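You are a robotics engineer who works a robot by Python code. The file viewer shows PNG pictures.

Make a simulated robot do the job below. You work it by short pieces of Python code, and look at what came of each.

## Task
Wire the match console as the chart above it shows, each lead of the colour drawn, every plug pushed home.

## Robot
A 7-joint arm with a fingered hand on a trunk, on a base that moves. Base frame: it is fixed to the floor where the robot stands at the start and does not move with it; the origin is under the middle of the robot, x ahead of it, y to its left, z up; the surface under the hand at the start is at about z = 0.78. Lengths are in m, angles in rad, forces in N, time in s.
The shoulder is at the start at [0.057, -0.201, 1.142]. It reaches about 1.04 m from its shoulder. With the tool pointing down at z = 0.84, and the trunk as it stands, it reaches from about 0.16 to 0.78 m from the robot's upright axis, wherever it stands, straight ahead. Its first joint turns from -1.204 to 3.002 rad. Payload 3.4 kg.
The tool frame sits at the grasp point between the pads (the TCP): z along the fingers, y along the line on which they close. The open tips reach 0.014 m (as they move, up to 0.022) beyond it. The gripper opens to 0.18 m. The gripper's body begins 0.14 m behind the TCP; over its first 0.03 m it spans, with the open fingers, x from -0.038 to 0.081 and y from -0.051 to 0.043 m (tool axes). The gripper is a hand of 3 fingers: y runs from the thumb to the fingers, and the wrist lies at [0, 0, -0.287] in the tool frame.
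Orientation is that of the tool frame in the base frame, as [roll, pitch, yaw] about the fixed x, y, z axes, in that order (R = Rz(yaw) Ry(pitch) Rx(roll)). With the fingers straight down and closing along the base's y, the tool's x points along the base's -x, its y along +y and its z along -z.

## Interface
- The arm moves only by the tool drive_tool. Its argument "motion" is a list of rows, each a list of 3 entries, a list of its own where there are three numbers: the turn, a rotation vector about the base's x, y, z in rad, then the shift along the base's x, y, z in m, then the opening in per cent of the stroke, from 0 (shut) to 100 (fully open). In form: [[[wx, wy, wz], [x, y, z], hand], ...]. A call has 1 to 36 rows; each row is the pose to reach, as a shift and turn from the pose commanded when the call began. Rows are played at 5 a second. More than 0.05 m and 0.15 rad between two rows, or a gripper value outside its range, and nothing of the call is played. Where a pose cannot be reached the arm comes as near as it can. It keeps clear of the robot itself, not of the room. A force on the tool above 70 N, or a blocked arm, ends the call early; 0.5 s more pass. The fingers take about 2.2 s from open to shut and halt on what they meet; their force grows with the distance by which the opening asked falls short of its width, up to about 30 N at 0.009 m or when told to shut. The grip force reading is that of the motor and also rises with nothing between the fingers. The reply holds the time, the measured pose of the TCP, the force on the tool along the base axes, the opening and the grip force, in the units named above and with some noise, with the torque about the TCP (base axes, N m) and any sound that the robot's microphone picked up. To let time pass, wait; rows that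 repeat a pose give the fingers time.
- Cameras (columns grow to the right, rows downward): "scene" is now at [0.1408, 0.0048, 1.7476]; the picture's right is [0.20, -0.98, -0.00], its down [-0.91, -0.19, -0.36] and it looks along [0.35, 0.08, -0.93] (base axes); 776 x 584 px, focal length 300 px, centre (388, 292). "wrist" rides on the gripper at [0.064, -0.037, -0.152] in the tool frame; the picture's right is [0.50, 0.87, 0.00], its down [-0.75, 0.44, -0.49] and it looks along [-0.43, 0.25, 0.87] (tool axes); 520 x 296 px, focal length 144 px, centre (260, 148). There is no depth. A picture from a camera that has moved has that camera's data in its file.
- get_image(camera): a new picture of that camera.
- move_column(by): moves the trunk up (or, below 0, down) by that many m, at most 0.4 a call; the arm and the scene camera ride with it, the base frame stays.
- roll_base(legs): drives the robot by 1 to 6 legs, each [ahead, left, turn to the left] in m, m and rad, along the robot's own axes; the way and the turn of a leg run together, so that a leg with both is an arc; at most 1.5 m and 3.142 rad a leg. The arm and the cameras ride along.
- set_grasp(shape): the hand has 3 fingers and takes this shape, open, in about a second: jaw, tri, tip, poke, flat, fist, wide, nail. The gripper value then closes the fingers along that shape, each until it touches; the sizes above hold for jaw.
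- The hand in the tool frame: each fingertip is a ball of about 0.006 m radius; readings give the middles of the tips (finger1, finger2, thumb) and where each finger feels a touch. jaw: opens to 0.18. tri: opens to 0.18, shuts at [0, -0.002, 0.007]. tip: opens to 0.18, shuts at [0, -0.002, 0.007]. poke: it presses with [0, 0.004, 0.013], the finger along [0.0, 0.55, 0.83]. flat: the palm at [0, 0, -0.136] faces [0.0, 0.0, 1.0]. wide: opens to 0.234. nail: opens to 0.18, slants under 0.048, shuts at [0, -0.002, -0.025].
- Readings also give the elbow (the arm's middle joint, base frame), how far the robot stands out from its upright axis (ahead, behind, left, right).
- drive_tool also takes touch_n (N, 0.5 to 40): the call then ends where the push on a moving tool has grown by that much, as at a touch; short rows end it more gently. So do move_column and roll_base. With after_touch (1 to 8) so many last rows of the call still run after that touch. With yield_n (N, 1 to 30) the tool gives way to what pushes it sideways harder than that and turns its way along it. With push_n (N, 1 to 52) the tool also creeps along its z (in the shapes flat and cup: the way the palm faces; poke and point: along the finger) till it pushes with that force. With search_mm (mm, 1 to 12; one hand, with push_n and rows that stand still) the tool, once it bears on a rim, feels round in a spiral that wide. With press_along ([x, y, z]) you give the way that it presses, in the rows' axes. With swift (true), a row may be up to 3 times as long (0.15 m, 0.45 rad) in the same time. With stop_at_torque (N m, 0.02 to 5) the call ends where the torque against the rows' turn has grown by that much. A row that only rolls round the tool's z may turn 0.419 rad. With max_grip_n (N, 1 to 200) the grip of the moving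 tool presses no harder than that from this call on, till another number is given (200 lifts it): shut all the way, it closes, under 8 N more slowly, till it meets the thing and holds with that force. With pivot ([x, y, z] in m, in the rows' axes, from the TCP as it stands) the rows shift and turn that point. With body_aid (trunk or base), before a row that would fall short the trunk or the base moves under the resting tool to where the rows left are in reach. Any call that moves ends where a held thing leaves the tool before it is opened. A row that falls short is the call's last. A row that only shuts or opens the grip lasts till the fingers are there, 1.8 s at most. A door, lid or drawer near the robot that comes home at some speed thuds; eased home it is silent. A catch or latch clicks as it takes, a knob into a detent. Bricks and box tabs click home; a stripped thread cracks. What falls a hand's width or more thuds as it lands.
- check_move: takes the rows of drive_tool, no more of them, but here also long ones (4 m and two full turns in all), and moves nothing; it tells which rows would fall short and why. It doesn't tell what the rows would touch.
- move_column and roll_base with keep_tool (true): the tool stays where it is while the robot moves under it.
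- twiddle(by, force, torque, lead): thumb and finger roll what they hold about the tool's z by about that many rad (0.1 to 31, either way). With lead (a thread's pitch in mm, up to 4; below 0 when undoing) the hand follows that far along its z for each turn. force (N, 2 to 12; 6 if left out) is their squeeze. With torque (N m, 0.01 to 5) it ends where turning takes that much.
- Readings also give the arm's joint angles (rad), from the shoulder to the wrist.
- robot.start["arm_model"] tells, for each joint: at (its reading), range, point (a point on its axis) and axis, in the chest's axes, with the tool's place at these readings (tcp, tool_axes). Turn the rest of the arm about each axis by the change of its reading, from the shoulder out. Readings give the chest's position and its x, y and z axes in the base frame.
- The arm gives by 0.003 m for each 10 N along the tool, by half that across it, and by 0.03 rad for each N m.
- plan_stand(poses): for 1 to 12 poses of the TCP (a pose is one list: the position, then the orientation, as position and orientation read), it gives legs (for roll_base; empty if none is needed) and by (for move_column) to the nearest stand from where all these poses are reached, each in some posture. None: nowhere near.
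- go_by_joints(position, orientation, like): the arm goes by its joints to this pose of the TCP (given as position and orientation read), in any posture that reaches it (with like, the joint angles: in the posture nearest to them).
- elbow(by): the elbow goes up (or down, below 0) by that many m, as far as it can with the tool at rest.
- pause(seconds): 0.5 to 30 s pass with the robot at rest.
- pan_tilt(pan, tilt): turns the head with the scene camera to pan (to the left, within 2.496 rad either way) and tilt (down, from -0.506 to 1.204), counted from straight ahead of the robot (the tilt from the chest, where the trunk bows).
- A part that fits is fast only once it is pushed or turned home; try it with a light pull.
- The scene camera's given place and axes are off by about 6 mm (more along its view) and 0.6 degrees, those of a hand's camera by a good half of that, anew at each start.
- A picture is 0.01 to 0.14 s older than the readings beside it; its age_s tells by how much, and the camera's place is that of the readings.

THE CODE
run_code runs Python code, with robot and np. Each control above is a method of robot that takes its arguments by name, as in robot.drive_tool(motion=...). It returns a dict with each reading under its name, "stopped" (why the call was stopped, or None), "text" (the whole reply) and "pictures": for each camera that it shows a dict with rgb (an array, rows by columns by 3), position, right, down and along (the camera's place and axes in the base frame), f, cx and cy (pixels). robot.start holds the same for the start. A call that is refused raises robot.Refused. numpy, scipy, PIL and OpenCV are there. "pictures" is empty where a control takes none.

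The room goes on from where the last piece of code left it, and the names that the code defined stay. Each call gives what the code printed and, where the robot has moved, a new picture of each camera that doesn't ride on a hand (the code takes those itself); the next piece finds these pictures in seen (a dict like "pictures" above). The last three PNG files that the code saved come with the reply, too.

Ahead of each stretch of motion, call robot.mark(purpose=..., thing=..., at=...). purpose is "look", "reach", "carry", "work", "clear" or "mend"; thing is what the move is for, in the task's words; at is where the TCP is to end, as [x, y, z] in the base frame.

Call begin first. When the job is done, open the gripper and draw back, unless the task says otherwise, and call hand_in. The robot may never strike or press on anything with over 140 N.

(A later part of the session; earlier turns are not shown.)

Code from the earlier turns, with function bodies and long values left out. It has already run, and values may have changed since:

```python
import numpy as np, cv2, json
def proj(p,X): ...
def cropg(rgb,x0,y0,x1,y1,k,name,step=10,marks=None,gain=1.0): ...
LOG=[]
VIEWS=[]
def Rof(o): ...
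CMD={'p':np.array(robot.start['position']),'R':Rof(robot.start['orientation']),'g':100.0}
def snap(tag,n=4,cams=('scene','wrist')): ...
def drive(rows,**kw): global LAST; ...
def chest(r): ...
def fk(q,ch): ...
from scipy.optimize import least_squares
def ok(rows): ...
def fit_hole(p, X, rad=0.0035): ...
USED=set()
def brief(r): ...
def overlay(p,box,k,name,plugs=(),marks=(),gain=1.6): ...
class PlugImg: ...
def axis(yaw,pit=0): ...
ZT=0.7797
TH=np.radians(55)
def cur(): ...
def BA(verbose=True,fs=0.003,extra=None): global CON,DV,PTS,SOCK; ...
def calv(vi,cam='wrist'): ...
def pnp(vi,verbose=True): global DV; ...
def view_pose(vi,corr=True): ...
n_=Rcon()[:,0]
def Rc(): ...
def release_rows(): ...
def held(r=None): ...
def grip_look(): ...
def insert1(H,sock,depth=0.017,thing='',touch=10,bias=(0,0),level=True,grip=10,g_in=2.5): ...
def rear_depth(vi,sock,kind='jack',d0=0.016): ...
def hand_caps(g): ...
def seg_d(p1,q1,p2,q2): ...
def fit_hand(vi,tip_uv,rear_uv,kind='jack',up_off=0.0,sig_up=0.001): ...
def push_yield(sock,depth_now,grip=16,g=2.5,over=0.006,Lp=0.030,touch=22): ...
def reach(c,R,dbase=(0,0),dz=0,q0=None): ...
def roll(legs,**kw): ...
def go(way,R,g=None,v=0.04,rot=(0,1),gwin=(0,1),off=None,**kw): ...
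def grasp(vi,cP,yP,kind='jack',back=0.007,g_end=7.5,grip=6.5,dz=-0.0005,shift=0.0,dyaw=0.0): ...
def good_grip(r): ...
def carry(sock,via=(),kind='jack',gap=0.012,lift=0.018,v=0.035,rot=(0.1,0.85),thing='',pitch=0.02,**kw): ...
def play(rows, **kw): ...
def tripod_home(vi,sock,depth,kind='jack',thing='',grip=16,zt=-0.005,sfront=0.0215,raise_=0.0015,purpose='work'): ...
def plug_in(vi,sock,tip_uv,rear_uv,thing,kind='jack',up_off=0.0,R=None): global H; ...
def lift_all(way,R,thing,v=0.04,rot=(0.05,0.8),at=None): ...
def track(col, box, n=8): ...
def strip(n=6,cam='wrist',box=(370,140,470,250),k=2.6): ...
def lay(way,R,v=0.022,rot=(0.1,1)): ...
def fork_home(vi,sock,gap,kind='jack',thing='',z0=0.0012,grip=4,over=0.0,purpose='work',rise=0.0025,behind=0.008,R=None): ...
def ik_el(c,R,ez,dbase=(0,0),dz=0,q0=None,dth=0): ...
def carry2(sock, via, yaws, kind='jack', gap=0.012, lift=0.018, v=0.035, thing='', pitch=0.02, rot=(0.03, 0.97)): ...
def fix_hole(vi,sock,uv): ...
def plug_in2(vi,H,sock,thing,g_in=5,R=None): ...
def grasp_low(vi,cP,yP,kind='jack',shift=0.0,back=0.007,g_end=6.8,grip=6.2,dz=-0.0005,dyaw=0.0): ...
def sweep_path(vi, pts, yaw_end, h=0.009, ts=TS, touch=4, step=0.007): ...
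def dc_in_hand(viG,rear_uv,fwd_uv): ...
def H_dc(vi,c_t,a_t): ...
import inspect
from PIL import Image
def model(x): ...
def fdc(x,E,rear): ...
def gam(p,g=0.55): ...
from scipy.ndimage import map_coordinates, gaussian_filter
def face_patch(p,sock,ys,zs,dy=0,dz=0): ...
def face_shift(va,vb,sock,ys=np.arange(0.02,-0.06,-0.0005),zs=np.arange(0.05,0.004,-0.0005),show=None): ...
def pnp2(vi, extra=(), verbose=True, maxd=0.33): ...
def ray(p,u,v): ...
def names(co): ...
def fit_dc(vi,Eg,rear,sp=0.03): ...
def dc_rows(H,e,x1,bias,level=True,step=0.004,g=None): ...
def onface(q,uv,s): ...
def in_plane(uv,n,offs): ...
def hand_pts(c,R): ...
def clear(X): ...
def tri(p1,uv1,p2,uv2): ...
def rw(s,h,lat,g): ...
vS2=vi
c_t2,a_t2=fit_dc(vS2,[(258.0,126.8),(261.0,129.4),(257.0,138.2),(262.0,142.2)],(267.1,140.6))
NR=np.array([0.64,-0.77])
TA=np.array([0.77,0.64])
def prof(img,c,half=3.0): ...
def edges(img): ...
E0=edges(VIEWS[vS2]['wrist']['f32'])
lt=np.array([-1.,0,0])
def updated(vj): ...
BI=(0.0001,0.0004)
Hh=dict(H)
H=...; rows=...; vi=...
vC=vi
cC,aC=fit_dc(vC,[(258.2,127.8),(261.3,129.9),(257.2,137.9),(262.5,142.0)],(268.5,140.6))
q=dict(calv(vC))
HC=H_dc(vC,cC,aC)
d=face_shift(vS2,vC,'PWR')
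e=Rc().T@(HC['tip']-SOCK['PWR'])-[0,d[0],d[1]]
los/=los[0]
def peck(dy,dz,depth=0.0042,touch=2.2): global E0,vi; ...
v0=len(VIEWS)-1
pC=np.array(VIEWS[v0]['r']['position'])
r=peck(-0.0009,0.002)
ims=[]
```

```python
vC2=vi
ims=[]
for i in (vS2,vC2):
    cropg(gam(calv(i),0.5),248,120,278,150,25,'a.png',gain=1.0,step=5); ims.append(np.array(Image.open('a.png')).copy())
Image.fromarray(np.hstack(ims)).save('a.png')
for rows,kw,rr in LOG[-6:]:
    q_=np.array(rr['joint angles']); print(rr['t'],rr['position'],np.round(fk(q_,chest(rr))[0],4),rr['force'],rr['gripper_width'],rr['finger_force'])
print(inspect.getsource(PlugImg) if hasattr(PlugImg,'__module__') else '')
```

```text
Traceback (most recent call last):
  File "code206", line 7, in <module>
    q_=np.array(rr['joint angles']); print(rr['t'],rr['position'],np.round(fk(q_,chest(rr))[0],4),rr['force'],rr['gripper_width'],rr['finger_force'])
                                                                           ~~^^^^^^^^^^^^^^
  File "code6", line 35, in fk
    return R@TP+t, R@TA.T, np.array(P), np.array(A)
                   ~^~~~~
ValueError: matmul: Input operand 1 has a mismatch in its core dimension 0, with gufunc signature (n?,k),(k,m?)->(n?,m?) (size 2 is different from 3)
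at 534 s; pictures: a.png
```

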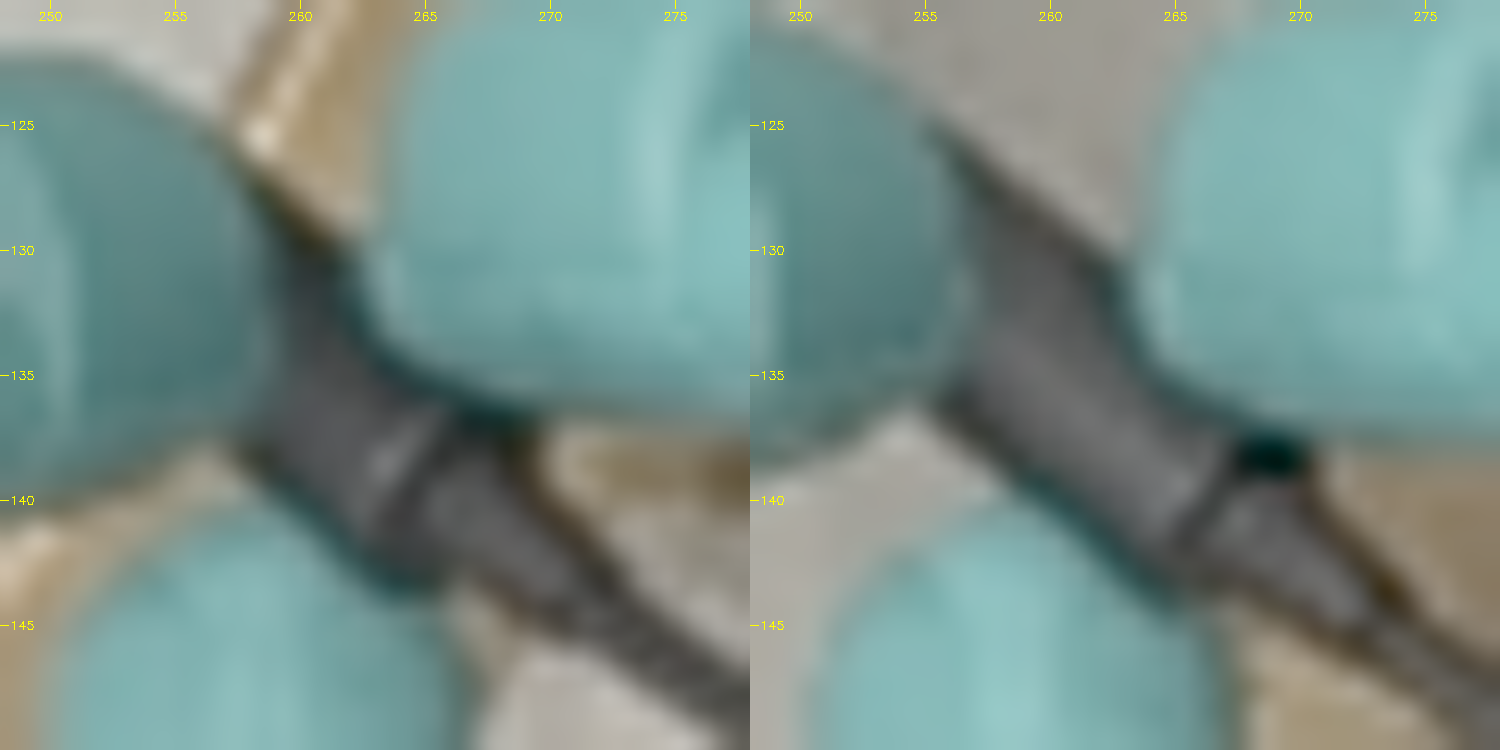

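```python
TAX=TA.copy(); TA=np.array(robot.start['arm_model']['tool_axes'])
def prof(img,c,half=3.0):
    s=np.arange(-half,half+.01,0.1); g=img.mean(-1)
    return s,np.mean([map_coordinates(g,[c[1]+NR[1]*s+TAX[1]*k-0.5,c[0]+NR[0]*s+TAX[0]*k-0.5],order=3,prefilter=False) for k in(-1,-0.5,0,0.5,1)],0)
for rows,kw,rr in LOG[-5:]:
    q_=np.array(rr['joint angles']); o=fk(q_,chest(rr)); print(rr['t'],rr['position'],np.round(o[0],4),rr['force'],rr['gripper_width'],rr['finger_force'], np.round(np.abs(o[1]-Rof(rr['orientation'])).max(),3))
for i in range(147,len(VIEWS)):
    pnp2(i,verbose=False); print(i,VIEWS[i]['tag'],np.round(Rc().T@(view_pose(i)[0]-SOCK['PWR'])*1e3,1))
# triangulate the PWR and HORN holes with camera poses taken from the lower plugs only
USED.add('PWR'); USED.add('HORN'); USED.add('CLK_OUT'); S0=dict(SOCK); rays={'PWR':[],'HORN':[]}
keep=set(USED); 
for i in list(range(99,148)):
    if 'wrist' not in VIEWS[i] or i<129: continue
    dv=DV.get((i,'wrist')); USED.difference_update({'HORN','CLK_OUT'}); USED.update({'HORN','CLK_OUT'})
    ob=None
    try:
        U0=USED.copy()
        class US(set):
            def __iter__(s): return iter([x for x in set.__iter__(s) if x not in('HORN','CLK_OUT','PWR')])
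        USED=US(U0); pnp2(i,verbose=False); USED=U0; q=calv(i)
        for s in rays:
            h=fit_hole(q,SOCK[s])
            if h is not None and np.linalg.norm(h[1]-SOCK[s])<0.006: rays[s].append((q['position'],ray(q,*h[0]))); print(i,VIEWS[i]['tag'],s,np.round(Rc().T@(h[1]-SOCK[s])*1e3,1),np.round(Rc().T@rays[s][-1][1],2))
    finally:
        USED=set(keep); DV[(i,'wrist')]=dv if dv is not None else np.zeros(6)
USED=set(keep)-{'PWR','HORN','CLK_OUT'}; print(USED)
```

```text
527.6 [0.7541, 0.4165, 0.9513] [0.7528 0.4215 0.9534] [-0.3, -0.4, -0.1] 0.0075 2.1 0.005
529.6 [0.7696, 0.4151, 0.9498] [0.767  0.4206 0.9527] [0.2, -0.3, -0.6] 0.0083 1.2 0.004
531.3 [0.7729, 0.4131, 0.952] [0.77   0.4183 0.9535] [-1.0, -1.3, -0.9] 0.009 1.2 0.004
532.3 [0.7696, 0.4101, 0.9529] [0.7673 0.4162 0.9558] [-0.6, -0.5, -0.4] 0.0083 0.1 0.005
534.1 [0.771, 0.413, 0.9533] [0.7695 0.4186 0.9555] [-2.2, -1.0, -1.0] 0.0089 0.1 0.005
147 stand [-51.2  -0.1   9.8]
148 near [-36.8   0.2   7.5]
149 in [-33.9  -2.1   9. ]
150 near [-36.4  -4.6  11.8]
151 in [-34.6  -2.8  11.3]
139 cord PWR [-0.   1.2 -0.2] [ 0.66  0.69 -0.31]
140 cordgrip PWR [-0.   0.   0.4] [ 0.65  0.73 -0.23]
141 cordlift PWR [0.  0.3 0.4] [ 0.61  0.67 -0.43]
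141 cordlift HORN [0.  0.5 0.6] [ 0.79  0.24 -0.56]
nothing seen
142 cordlay PWR [-0.   0.1  0.8] [0.86 0.52 0.03]
142 cordlay HORN [0.  1.1 0.7] [0.97 0.24 0.04]
143 hov PWR [-0.  -0.   1.1] [0.76 0.65 0.03]
144 hov PWR [-0.   0.   1.2] [0.76 0.65 0.03]
{'C_STOP', 'C_BLUE', 'ST_IN', 'BL', 'RB_OUT', 'BB_IN', 'CLK_IN', 'BB_OUT', 'RB_IN', 'C_PWR', 'RELAY', 'ST_OUT', 'RL', 'C_RED', 'C_CLK'}
at 534 s; pictures: none, as the robot has not moved
```

```python
items=[]
for i,c0,y0 in [(125,(0.4045,-0.088),-120.5),(133,(0.6033,0.276),56.7),(134,(0.6032,0.2762),57.7),(145,(0.5417,0.2972),41.5),(142,(0.5754,0.2642),22.3)]:
    items.append((i,c0,y0))
ims=[]
for i,c0,y0 in items:
    q=calv(i); c=np.array([*c0,ZT+0.0062]); a=axis(np.radians(y0)); ctr=np.round(proj(q,c+a*0.016)).astype(int)
    box=(ctr[0]-11,ctr[1]-11,ctr[0]+11,ctr[1]+11); P=q['f32']; sub=P[box[1]:box[3],box[0]:box[2]]; med=np.median(sub.reshape(-1,3),0)
    en=np.clip((P/med)*128*1.0,0,255); en=np.clip((en-128)*2.2+128,0,255).astype(np.uint8)
    cropg(en,*box,22,'a.png',gain=1.0,step=5,marks=[proj(q,c+a*(0.014+k)) for k in (0,0.009,0.012,0.015)]); ims.append(np.array(Image.open('a.png')).copy())
ims.append(ims[0]*0)
Image.fromarray(np.vstack([np.hstack(ims[:3]),np.hstack(ims[3:])])).save('a.png')
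print([(i,VIEWS[i]['tag']) for i in range(113,126)])
```

```text
[(113, 'home'), (114, 'home'), (115, 'hov'), (116, 'hov'), (117, 'grip'), (118, 'kgrip'), (119, 'stand'), (120, 'in'), (121, 'in'), (122, 'in'), (123, 'ov'), (124, 'hov'), (125, 'hov')]
at 534 s; pictures: a.png
```

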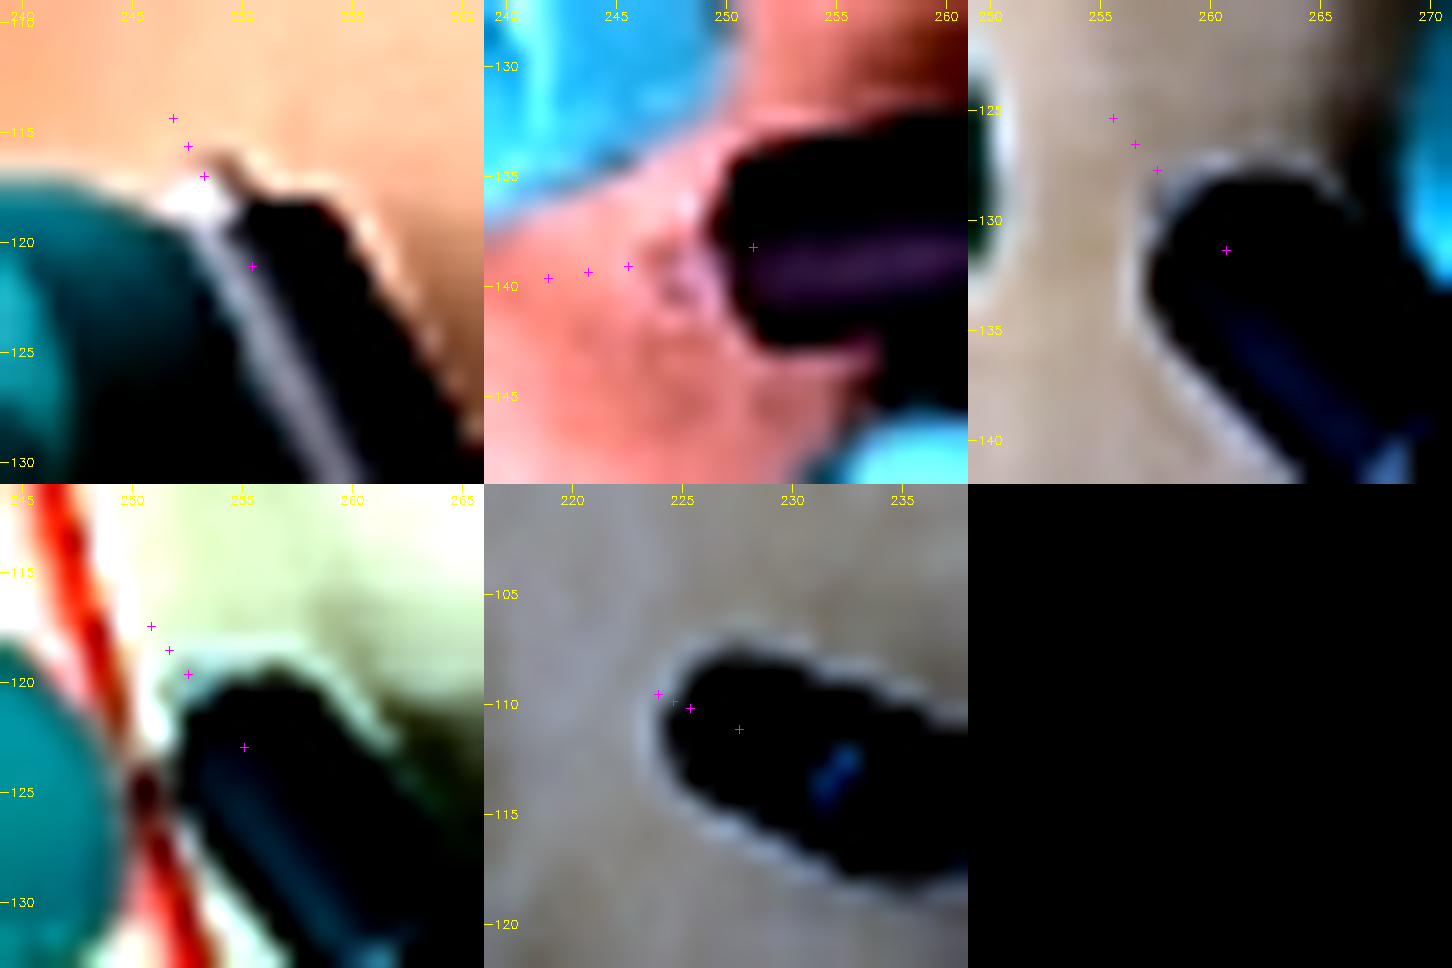

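```python
out=[]
for i,v_ in enumerate(VIEWS[:123]):
    if v_['tag'] not in('in','home') or 'wrist' not in v_: continue
    rr=v_['r']; pt,Rt=view_pose(i); f=np.array(rr['fingertips']); P=pt+Rt@f[:2].mean(0); s=min(SOCK,key=lambda k:np.linalg.norm(SOCK[k]-P)); t=rr.get('touch')
    tm=np.round(Rc().T@(pt+Rt@np.array(t[:2]).mean(0)-SOCK[s])*1e3,1) if t and t[0] is not None and t[1] is not None else None
    print(i,v_['tag'],s,'tips',np.round(Rc().T@(P-SOCK[s])*1e3,1),'touch',tm,'span %.1f'%((f[0,0]-f[1,0])*1e3),'F',rr['force'],'DV' if np.abs(DV.get((i,'wrist'),np.zeros(6))).max()>0 else '')
ims=[]
for i in (120,121,122):
    q=dict(calv(i)); q['rgb']=gam(q); overlay(q,(246,118,282,152),14,'a.png',[(SOCK['C_PWR']-n_*0.014,n_,'dc')],gain=1.0); ims.append(np.array(Image.open('a.png')).copy())
Image.fromarray(np.hstack(ims)).save('a.png')
```

```text
21 in BB_IN tips [-42.    1.   -0.4] touch [-41.3   0.4  -0. ] span 22.5 F [-2.0, -0.5, 0.5] DV
22 home BB_IN tips [-54.7  -0.4   0.3] touch [-51.2  -1.9  -0.7] span 17.7 F [-1.4, -0.4, 1.1] DV
23 home BB_IN tips [-27.9   0.5   1.2] touch [-27.8  -0.2   1.2] span 22.8 F [-4.0, 0.3, 0.3] DV
24 home BB_IN tips [-51.2  -0.    0.1] touch [-47.5   0.8  -0.1] span 19.3 F [-2.4, -0.5, 0.2] DV
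26 home BB_IN tips [-34.    0.1   3.2] touch [-28.6   0.5  -0.3] span 16.4 F [-24.2, -1.5, 4.7] DV
31 in C_STOP tips [-38.5   1.1   0.2] touch [-39.2   1.3   0.7] span 23.0 F [-8.7, 0.1, 1.5] DV
32 home C_STOP tips [-49.2   0.9   1.3] touch [-44.2   0.5  -1.8] span 16.1 F [-40.2, -3.1, 13.5] DV
33 home C_STOP tips [-33.   -0.1   4.9] touch [-29.   -0.2   1.4] span 15.9 F [-19.3, 0.1, 1.9] DV
47 in ST_IN tips [-42.6  -0.6  -2.7] touch [-43.   -1.1  -0.7] span 21.4 F [-0.5, 0.0, 0.0] DV
48 home ST_IN tips [-20.2  -0.8  -2.8] touch [-20.4  -0.2  -0.8] span 20.5 F [-8.4, 1.2, -0.5] DV
53 in C_CLK tips [-46.8   3.    1.1] touch [-47.1   2.3   0.7] span 21.8 F [0.1, 0.1, -1.0] DV
54 in C_CLK tips [-38.5   1.8   0.4] touch [-38.1   1.3   0.7] span 22.7 F [-8.0, -1.0, 1.4] DV
55 home C_CLK tips [-13.6   0.3  10.4] touch None span 16.3 F [-5.0, 0.0, 8.0] DV
56 home C_CLK tips [-31.7   0.5  -1. ] touch [-28.7   0.6   0.1] span 16.2 F [-15.0, 0.5, 1.3] DV
62 in CLK_IN tips [-39.9   1.2   0.4] touch [-40.2   1.6   0.6] span 22.8 F [-6.1, -0.9, 1.0] DV
63 home CLK_IN tips [-52.4   2.2   1. ] touch [-47.6   1.7  -1.7] span 15.9 F [-9.5, -1.6, 1.6] DV
65 home CLK_IN tips [-34.6   0.2   4.8] touch [-29.5   0.4   0.6] span 15.2 F [-21.7, 0.2, 3.6] DV
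72 in BL tips [-41.7   0.6   0.3] touch [-41.8   0.2   1.1] span 22.2 F [-6.8, -0.6, 1.5] DV
73 home BL tips [-34.7   0.2   4.8] touch [-29.4  -0.3   1.4] span 16.0 F [-4.3, -2.1, 0.7] DV
76 in BB_OUT tips [-39.8  -0.2   1.6] touch [-39.1  -0.3   0.5] span 21.9 F [-5.3, -0.1, 0.7] DV
77 home BB_OUT tips [-33.6   0.8   6. ] touch [-29.    1.1   4.2] span 12.6 F [-4.9, -0.6, 1.2] DV
84 in RB_OUT tips [-42.9   0.9  -1.1] touch [-42.7   0.5  -1.1] span 22.7 F [-6.2, 0.1, 1.7] DV
85 home RB_OUT tips [-33.9  -0.7   4.7] touch [-29.2   0.2   1.7] span 14.7 F [-15.8, -1.2, 3.0] DV
88 in RL tips [-38.3   0.8   1.6] touch [-38.4   0.5   1.8] span 23.4 F [-5.7, -1.3, 0.9] 
89 home RL tips [-32.4   1.2   1.5] touch [-28.4   1.6   0.2] span 16.4 F [-11.6, 0.8, -0.4] 
97 in RELAY tips [-43.2   1.4   1.1] touch [-44.1   1.    1.2] span 22.2 F [-2.6, 0.3, -0.3] DV
98 home RELAY tips [-34.1   0.3   5.1] touch [-29.3  -0.1   3. ] span 13.9 F [-19.2, 0.6, 2.3] DV
103 in ST_OUT tips [-41.2   1.2   3.4] touch [-41.5   1.7   3.7] span 22.8 F [-5.0, -2.1, 1.0] 
104 home ST_OUT tips [-33.3   1.3   3.7] touch [-27.8   1.3  -0.1] span 15.0 F [-17.3, 0.8, 1.3] 
108 in RB_IN tips [-39.8   0.8  -0.7] touch [-40.1   0.4  -0.8] span 21.3 F [-6.5, -0.3, 1.7] DV
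109 home RB_IN tips [-34.6  -1.1   3. ] touch [-30.5  -1.1  -0.7] span 15.1 F [-17.2, -1.7, 2.6] DV
112 in C_RED tips [-43.2   1.   -0.3] touch [-41.9   1.8  -0.6] span 22.1 F [-5.1, -0.9, 0.9] DV
113 home C_RED tips [-51.9   0.7   1.8] touch [-46.4   1.1  -1.3] span 17.2 F [-8.3, -1.8, 2.9] DV
114 home C_RED tips [-32.4  -0.4   5.2] touch [-28.1  -0.1  -0. ] span 17.7 F [-13.6, -0.5, 2.5] DV
120 in C_PWR tips [-24.4  -0.6   2.5] touch [-24.9  -0.3   2.3] span 20.7 F [-1.5, 1.1, -0.5] DV
121 in C_PWR tips [-22.9  -1.6   2.5] touch [-22.4  -1.4   2.9] span 21.0 F [-10.0, 1.3, 1.2] DV
122 in C_PWR tips [-17.9  -0.4   2.7] touch [-17.5  -0.6   2.5] span 19.9 F [-14.2, 0.9, -0.2] DV
at 534 s; pictures: a.png
```

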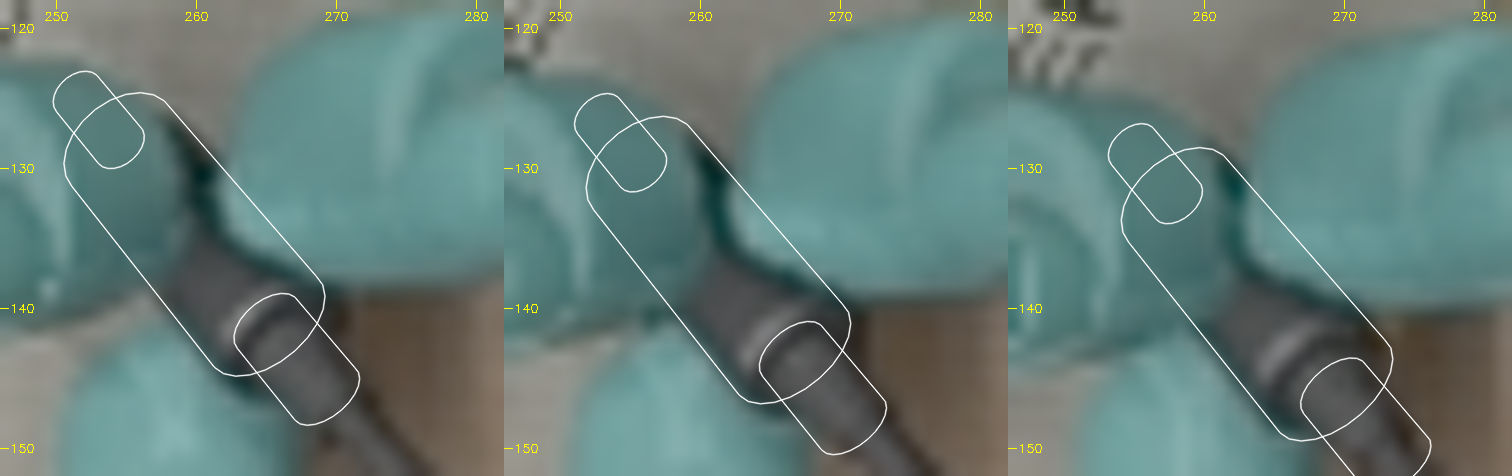

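```python
U_=-np.array([0,np.sin(TH),np.cos(TH)]); F_=np.array([0,-np.cos(TH),np.sin(TH)]); L_=np.cross(U_,F_)
def fit_dc2(vi,Eg,rear,pitch,sp=3.5,contact=None,sock='PWR',d=(0,0),P0=None):
    q=calv(vi); pt,Rt=view_pose(vi); P0=np.array(VIEWS[vi]['r']['touch'][:2]).mean(0) if P0 is None else P0
    def mod(x):
        a=F_*np.cos(x[3])*np.cos(x[4])+L_*np.sin(x[3])*np.cos(x[4])+U_*np.sin(x[4]); rr=P0+L_*x[1]+U_*x[2]-a*x[0]; return rr,a,rr+a*x[5]
    def f(x):
        rr,a,tp=mod(x); C=pt+Rt@rr; A=Rt@a; out=[]
        for uv in Eg:
            n=np.cross(ray(q,*uv),A); n/=np.linalg.norm(n); out.append((abs((C-q['position'])@n)-0.0061)/0.0003)
        out+=list((proj(q,C)-rear)/0.35); out+=[(x[1]+0.0002)/0.0007,(x[2]+0.0025)/0.0008,(np.degrees(x[4])-pitch)/sp,(x[5]-0.0357)/0.0008]
        if contact is not None: out.append(((pt+Rt@tp-SOCK[sock])@n_-contact)/0.0007)
        return np.array(out)
    s=least_squares(f,[0.007,0,-0.002,0,np.radians(pitch),0.0357],x_scale=[.001,.001,.001,.02,.02,.001]); rr,a,tp=mod(s.x)
    e=Rc().T@(pt+Rt@tp-SOCK[sock])-[0,d[0],d[1]]
    print(vi,'rear,left,up',np.round(s.x[:3]*1000,1),'yaw,pitch',np.round(np.degrees(s.x[3:5]),1),'len %.1f'%(s.x[5]*1e3),'res',np.round(s.fun,1),'tip-hole',np.round(e*1e3,1))
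    return tp-a*0.023,a
fix_hole(vS2,'PWR',(246.04,119.6))
fit_dc2(120,[(258.0,126.5),(261.1,129.7),(257.3,139.0),(262.1,145.1)],(266.4,142.7),0,sock='C_PWR',d=(-0.0002,0.0004))
fit_dc2(147,[(258.0,126.8),(261.0,129.4),(257.0,138.2),(262.0,142.2)],(266.5,140.3),0)
d1=face_shift(vS2,149,'PWR'); print(d1*1e3); fit_dc2(149,[(258.2,127.8),(261.3,129.9),(257.2,137.9),(262.5,142.0)],(267.6,140.1),4,contact=0.0005,d=d1)
d2=face_shift(vS2,151,'PWR'); print(d2*1e3)
Eg=[(256.4,125.7),(259.0,127.7),(261.8,129.9),(255.3,136.4),(258.0,138.7),(263.0,142.8)]
c5,a5=fit_dc2(151,Eg,(267.9,141.1),14,contact=0.0003,d=d2)
q=dict(calv(151)); q['rgb']=gam(q,0.5); H5=H_dc(151,c5,a5); overlay(q,(244,116,280,150),28,'a.png',[(H5['c']+H5['a']*0.001,H5['a'],'dc')],gain=1.0,marks=[proj(q,SOCK['PWR']+Rc()@[0,*d2])])
```

```text
hole off by [-0.58 -0.2 ] px
120 rear,left,up [ 6.5  0.2 -2.3] yaw,pitch [ 2.  -0.6] len 35.7 res [-0.4 -0.  -0.8  0.4  0.3 -0.2  0.6  0.2 -0.2  0. ] tip-hole [ 4.2  1.3 -0.8]
147 rear,left,up [ 5.5 -0.2 -2.5] yaw,pitch [8.1 0.4] len 35.7 res [ 0.4 -0.3  0.6 -0.9  0.4 -0.5  0.  -0.   0.1  0. ] tip-hole [-17.9   2.1  -0.7]
[-0.4929 -0.2448]
149 rear,left,up [ 4.8 -0.  -2.9] yaw,pitch [11.1  3.6] len 36.0 res [-0.3 -0.4 -0.8 -0.2  0.1 -0.7  0.2 -0.5 -0.1  0.4 -0.4] tip-hole [ 0.2  0.2 -0.4]
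[-0.4814  0.0224]
151 rear,left,up [ 4.1 -0.1 -3.1] yaw,pitch [ 4.6 12.4] len 36.5 res [-0.2 -0.  -0.  -0.2 -0.1 -0.4 -0.  -0.9  0.1 -0.8 -0.5  0.9 -0.8] tip-hole [-0.3 -3.   5.3]
at 534 s; pictures: a.png
```

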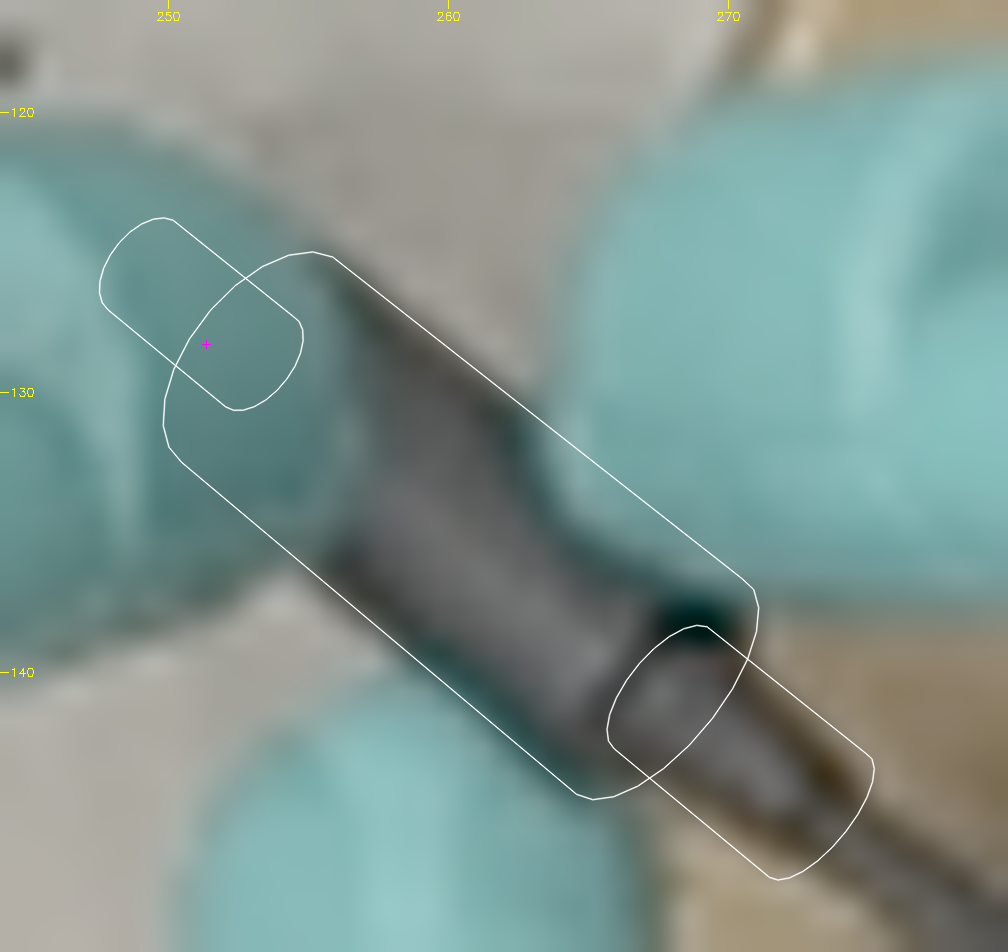

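```python
e=Rc().T@(H5['tip']-SOCK['PWR'])-[0,d2[0],d2[1]]+[0.0003,-0.0013,0.0005]; print(np.round(e*1e3,1),np.round(Rc().T@H5['a'],3))
_,row=dc_rows(H5,e,0,(0.0002,0.0005))
rows=[row(-0.003,0),row(-0.0055,0.3),row(-0.006,0.65),row(-0.005,0.92),row(-0.004,1)]
if ok(rows):
    robot.mark(purpose='mend',thing='black lead to POWER UNIT OUT',at=list(map(float,cur()[0]+rows[-1][1])))
    r=drive(rows); brief(r)
    v=snap('near',3,cams=('wrist',)); vi=len(VIEWS)-1
    ims=[]
    for i in (151,vi):
        cropg(gam(calv(i),0.5),248,120,278,150,25,'a.png',gain=1.0,step=5); ims.append(np.array(Image.open('a.png')).copy())
    Image.fromarray(np.hstack(ims)).save('a.png',compress_level=1)
```

```text
[ 0.  -4.3  5.8] [ 0.975 -0.016  0.222]
t 535.9 pos [0.7715, 0.4178, 0.9546] F [0.3, 0.1, -0.8] T [0.01, -0.02, -0.01] w 0.0094 ff 0.1
  tips(tool) [[0.0106, 0.0053, 0.0081], [-0.0113, 0.0053, 0.0085], [-0.0002, -0.011, 0.0072]] q [1.756, -0.106, -1.543, 0.789, -2.182, 1.253, 1.059]
  > touch: [[0.0067, 0.0054, 0.0075], [-0.0072, 0.0045, 0.0085], [0.0001, -0.0067, 0.011]]
at 536 s; pictures: scene, a.png
```

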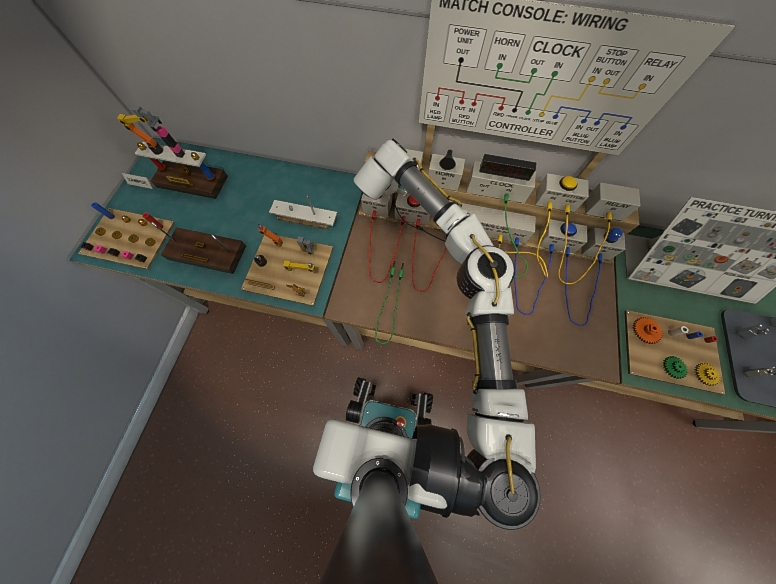

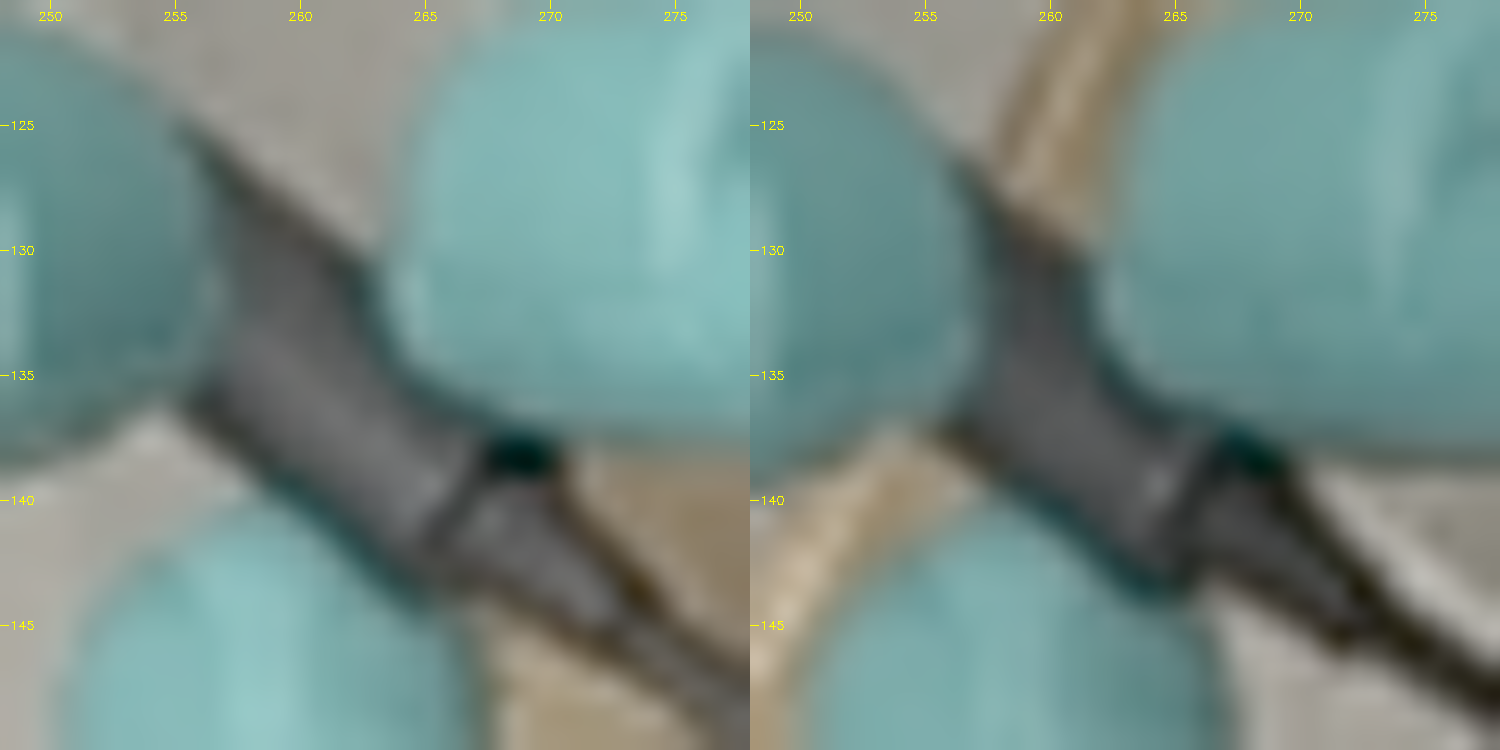

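```python
vN=vi; pnp2(vN); d3=face_shift(vS2,vN,'PWR',show='b.png'); print(d3*1e3)
P0m=np.mean([np.array(VIEWS[k]['r']['touch'][:2]).mean(0) for k in (150,151,vN,vN)],0); print(P0m)
Eg=[(257.3,127.6),(259.0,128.7),(261.0,130.1),(255.5,137.5),(258.0,139.2),(263.0,142.6)]
c6,a6=fit_dc2(vN,Eg,(267.5,140.9),12,d=d3,P0=P0m)
q=dict(calv(vN)); q['rgb']=gam(q,0.5); H6=H_dc(vN,c6,a6); print(np.round(Rc().T@H6['a'],3))
overlay(q,(244,116,280,150),28,'a.png',[(H6['c']+H6['a']*0.001,H6['a'],'dc')],gain=1.0,marks=[proj(q,SOCK['PWR']+Rc()@[0,*d3])])
```

```text
pnp2 [-1.42  0.49 -0.78  0.42 -0.47 -0.02] [('RB_OUT*', [-0.7, 0.1], [-0.0, -0.1]), ('RB_IN*', [-0.8, 0.4], [-0.2, 0.3]), ('RL*', [-0.7, 0.4], [-0.0, 0.1]), ('C_RED*', [-0.4, -0.4], [0.1, -0.2])]
[0.332  0.1575]
[-0.0003  0.0056  0.0081]
152 rear,left,up [ 5.3 -0.4 -2.7] yaw,pitch [ 8.7 11.9] len 35.7 res [-0.2  0.  -0.2  0.1 -0.3 -1.2  0.8 -1.2 -0.2 -0.3 -0.   0. ] tip-hole [-5.1  2.6  0.8]
[ 0.998  0.067 -0.01 ]
at 536 s; pictures: b.png, a.png
```

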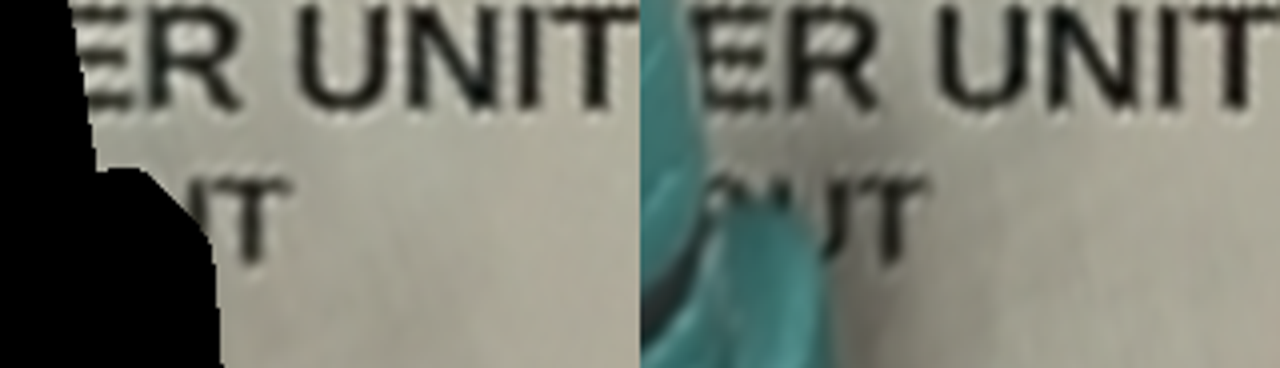

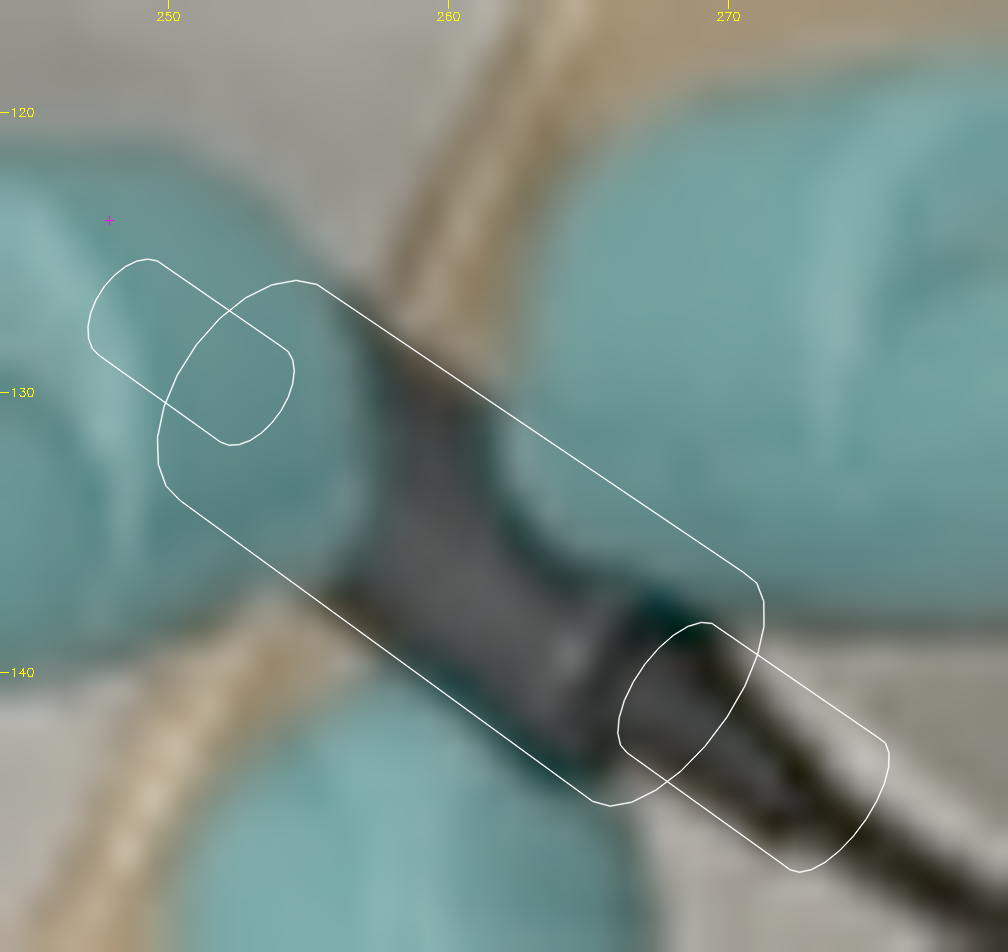

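```python
E0=edges(VIEWS[vN]['wrist']['f32']); v=snap('near',2,cams=('wrist',)); vi=len(VIEWS)-1; _,_,ch=updated(vi); ch=float(np.clip(ch,-0.002,0.002))
dy,dz=-0.0022-ch,-0.0006; g=CMD['g']; R_=Rc()
rows=[[[0,0,0],R_@[0.0005,dy*0.7,dz*0.7],g]]+[[[0,0,0],R_@[x,dy,dz],g] for x in (0.0015,0.003,0.0045,0.006,0.0075,0.009,0.0105)]
robot.mark(purpose='work',thing='black lead to POWER UNIT OUT',at=list(map(float,cur()[0]+n_*0.014)))
r=drive(rows,touch_n=4); brief(r)
v=snap('in',3,cams=('wrist',)); vi=len(VIEWS)-1
ims=[]
for i in (vi-1,vi):
    cropg(gam(calv(i),0.5),248,120,278,150,25,'a.png',gain=1.0,step=5); ims.append(np.array(Image.open('a.png')).copy())
Image.fromarray(np.hstack(ims)).save('a.png',compress_level=1)
pnp2(vi); print(np.round(Rc().T@(view_pose(vi)[0]-view_pose(vN)[0])*1e3,1))
```

```text
edge change px [0.48 0.25] yaw change -0.6 tip left -0.9 mm
t 541.4 pos [0.7765, 0.416, 0.9546] F [-1.7, -0.4, 0.0] T [0.02, 0.04, 0.04] w 0.0074 ff 0.0
  tips(tool) [[0.0103, 0.0057, 0.0075], [-0.011, 0.0064, 0.0083], [-0.0004, -0.0108, 0.0081]] q [1.751, -0.119, -1.536, 0.745, -2.176, 1.239, 1.03]
  > touch: [[0.0074, 0.0067, 0.0079], [-0.0071, 0.0066, 0.0082], -]
  > stopped in row 8: the force on the tool changed by as much as was asked; the commanded pose now lies on the row's line, as far along as the tool got
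pnp2 [-0.53 -0.09 -0.64  1.26  0.26  0.14] [('RB_OUT*', [-0.3, -0.7], [-0.2, -0.4]), ('RB_IN*', [-0.1, -0.0], [-0.1, 0.3]), ('RL*', [-0.0, -0.0], [0.1, 0.1]), ('C_RED*', [0.6, -0.9], [0.1, -0.1])]
[ 6.2 -0.1 -0.1]
at 541 s; pictures: scene, a.png
```

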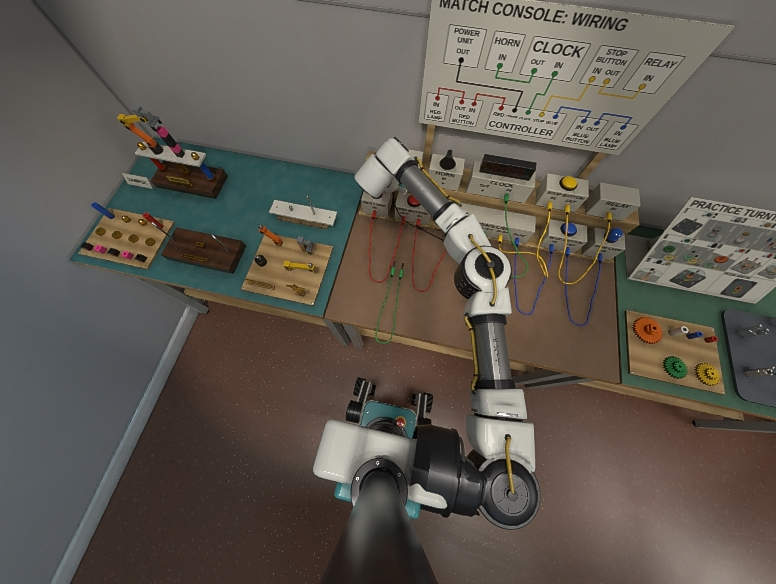

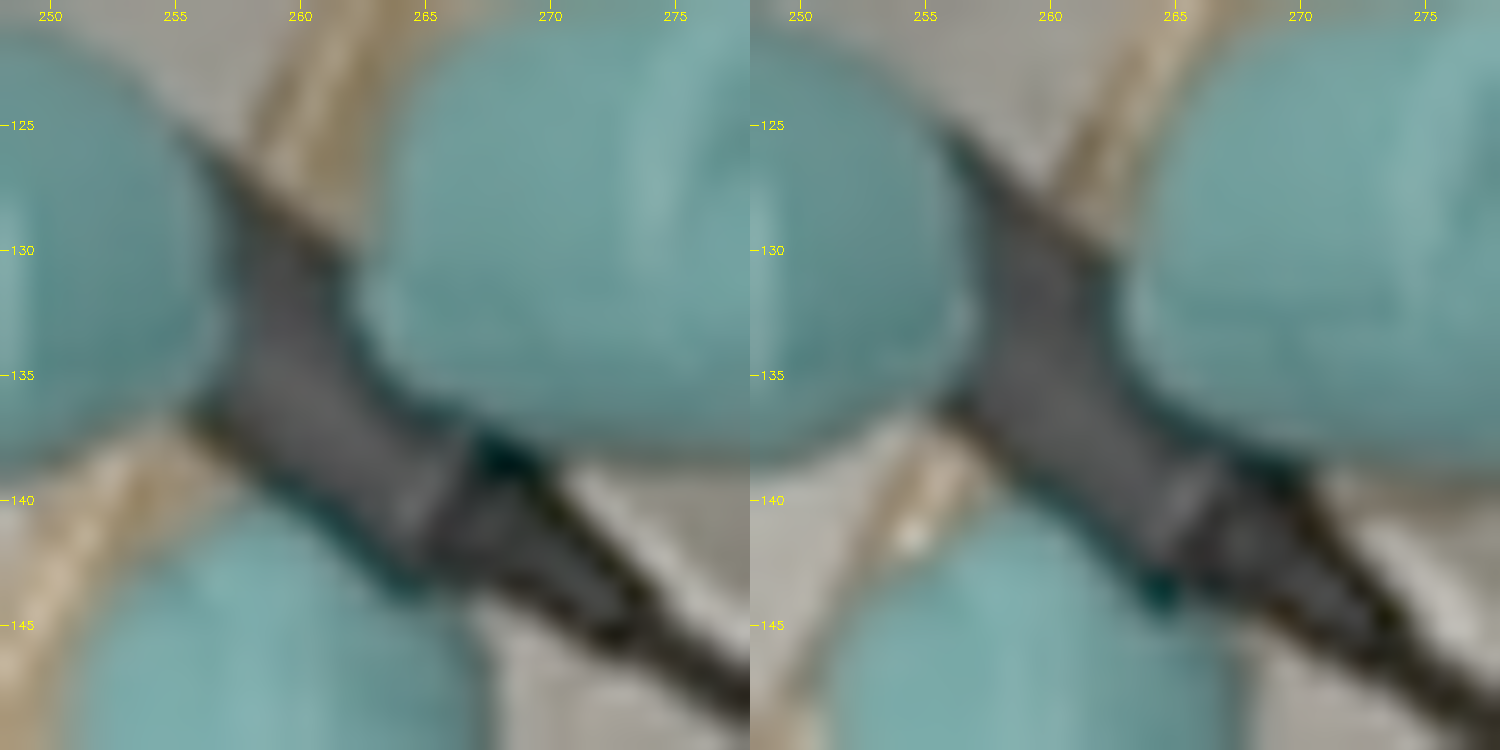

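```python
vC3=vi; d4=face_shift(vS2,vC3,'PWR'); print(d4*1e3)
P0m=np.array([0,0.0063,0.0081])
Eg=[(256.6,125.6),(259.0,127.5),(262.0,129.9),(255.5,136.7),(258.0,138.8),(263.0,142.9)]
for pt_ in (9,13,17):
    c7,a7=fit_dc2(vC3,Eg,(267.6,141.4),pt_,sp=0.5,d=d4,P0=P0m); H7=H_dc(vC3,c7,a7); e=Rc().T@(H7['tip']-SOCK['PWR'])-[0,*d4]
    los=Rc().T@(H7['tip']-calv(vC3)['position']); los/=los[0]; print('   on face',np.round((e-los*e[0])*1e3,1),np.round(los,2),np.round(Rc().T@H7['a'],3))
c7,a7=fit_dc2(vC3,Eg,(267.6,141.4),13,d=d4,P0=P0m); H7=H_dc(vC3,c7,a7)
q=dict(calv(vC3)); q['rgb']=gam(q,0.5)
overlay(q,(244,116,280,150),28,'a.png',[(H7['c']+H7['a']*0.001,H7['a'],'dc')],gain=1.0,marks=[proj(q,SOCK['PWR']+Rc()@[0,*d4])])
ims=[]
for i in (146,147,149,151,152,vC3):
    f=VIEWS[i]['wrist']['f32'].mean(-1); g_=np.clip((f-10)/(75-10),0,1)*255
    cropg(np.repeat(g_[...,None],3,-1).astype(np.uint8),258,132,278,150,24,'b.png',gain=1.0,step=5); ims.append(np.array(Image.open('b.png')).copy())
Image.fromarray(np.vstack([np.hstack(ims[:3]),np.hstack(ims[3:])])).save('b.png')
Image.fromarray(np.clip(q['f32']*1.3,0,255).astype(np.uint8)).resize((1560,888),Image.LANCZOS).save('c.png')
```

```text
[-0.0119  0.68  ]
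154 rear,left,up [ 5.4  0.  -2.4] yaw,pitch [4.7 9. ] len 35.7 res [-0.1  0.1  0.3  0.5  0.1 -0.9  0.8 -0.9  0.3  0.1  0.   0. ] tip-hole [ 0.4  0.9 -1.7]
   on face [ 0.   0.7 -1.2] [ 1.    0.5  -1.39] [ 0.998  0.001 -0.065]
154 rear,left,up [ 5.2  0.  -2.4] yaw,pitch [ 3.3 13. ] len 35.7 res [-0.2  0.1  0.3  0.3  0.  -0.9  0.8 -1.   0.3  0.1  0.   0. ] tip-hole [0.7 0.2 0.4]
   on face [ 0.  -0.1  1.3] [ 1.    0.49 -1.36] [ 1.    -0.023  0.005]
154 rear,left,up [ 5.   0.  -2.4] yaw,pitch [ 1.8 17. ] len 35.7 res [-0.2  0.   0.2  0.1 -0.1 -0.8  0.9 -1.   0.3  0.1 -0.   0. ] tip-hole [ 0.7 -0.5  2.5]
   on face [ 0.  -0.9  3.5] [ 1.    0.48 -1.34] [ 0.996 -0.047  0.075]
154 rear,left,up [ 5.2  0.  -2.4] yaw,pitch [ 3.2 13.2] len 35.7 res [-0.2  0.1  0.3  0.3  0.  -0.9  0.8 -1.   0.3  0.1  0.   0. ] tip-hole [0.7 0.2 0.5]
at 541 s; pictures: a.png, b.png, c.png
```

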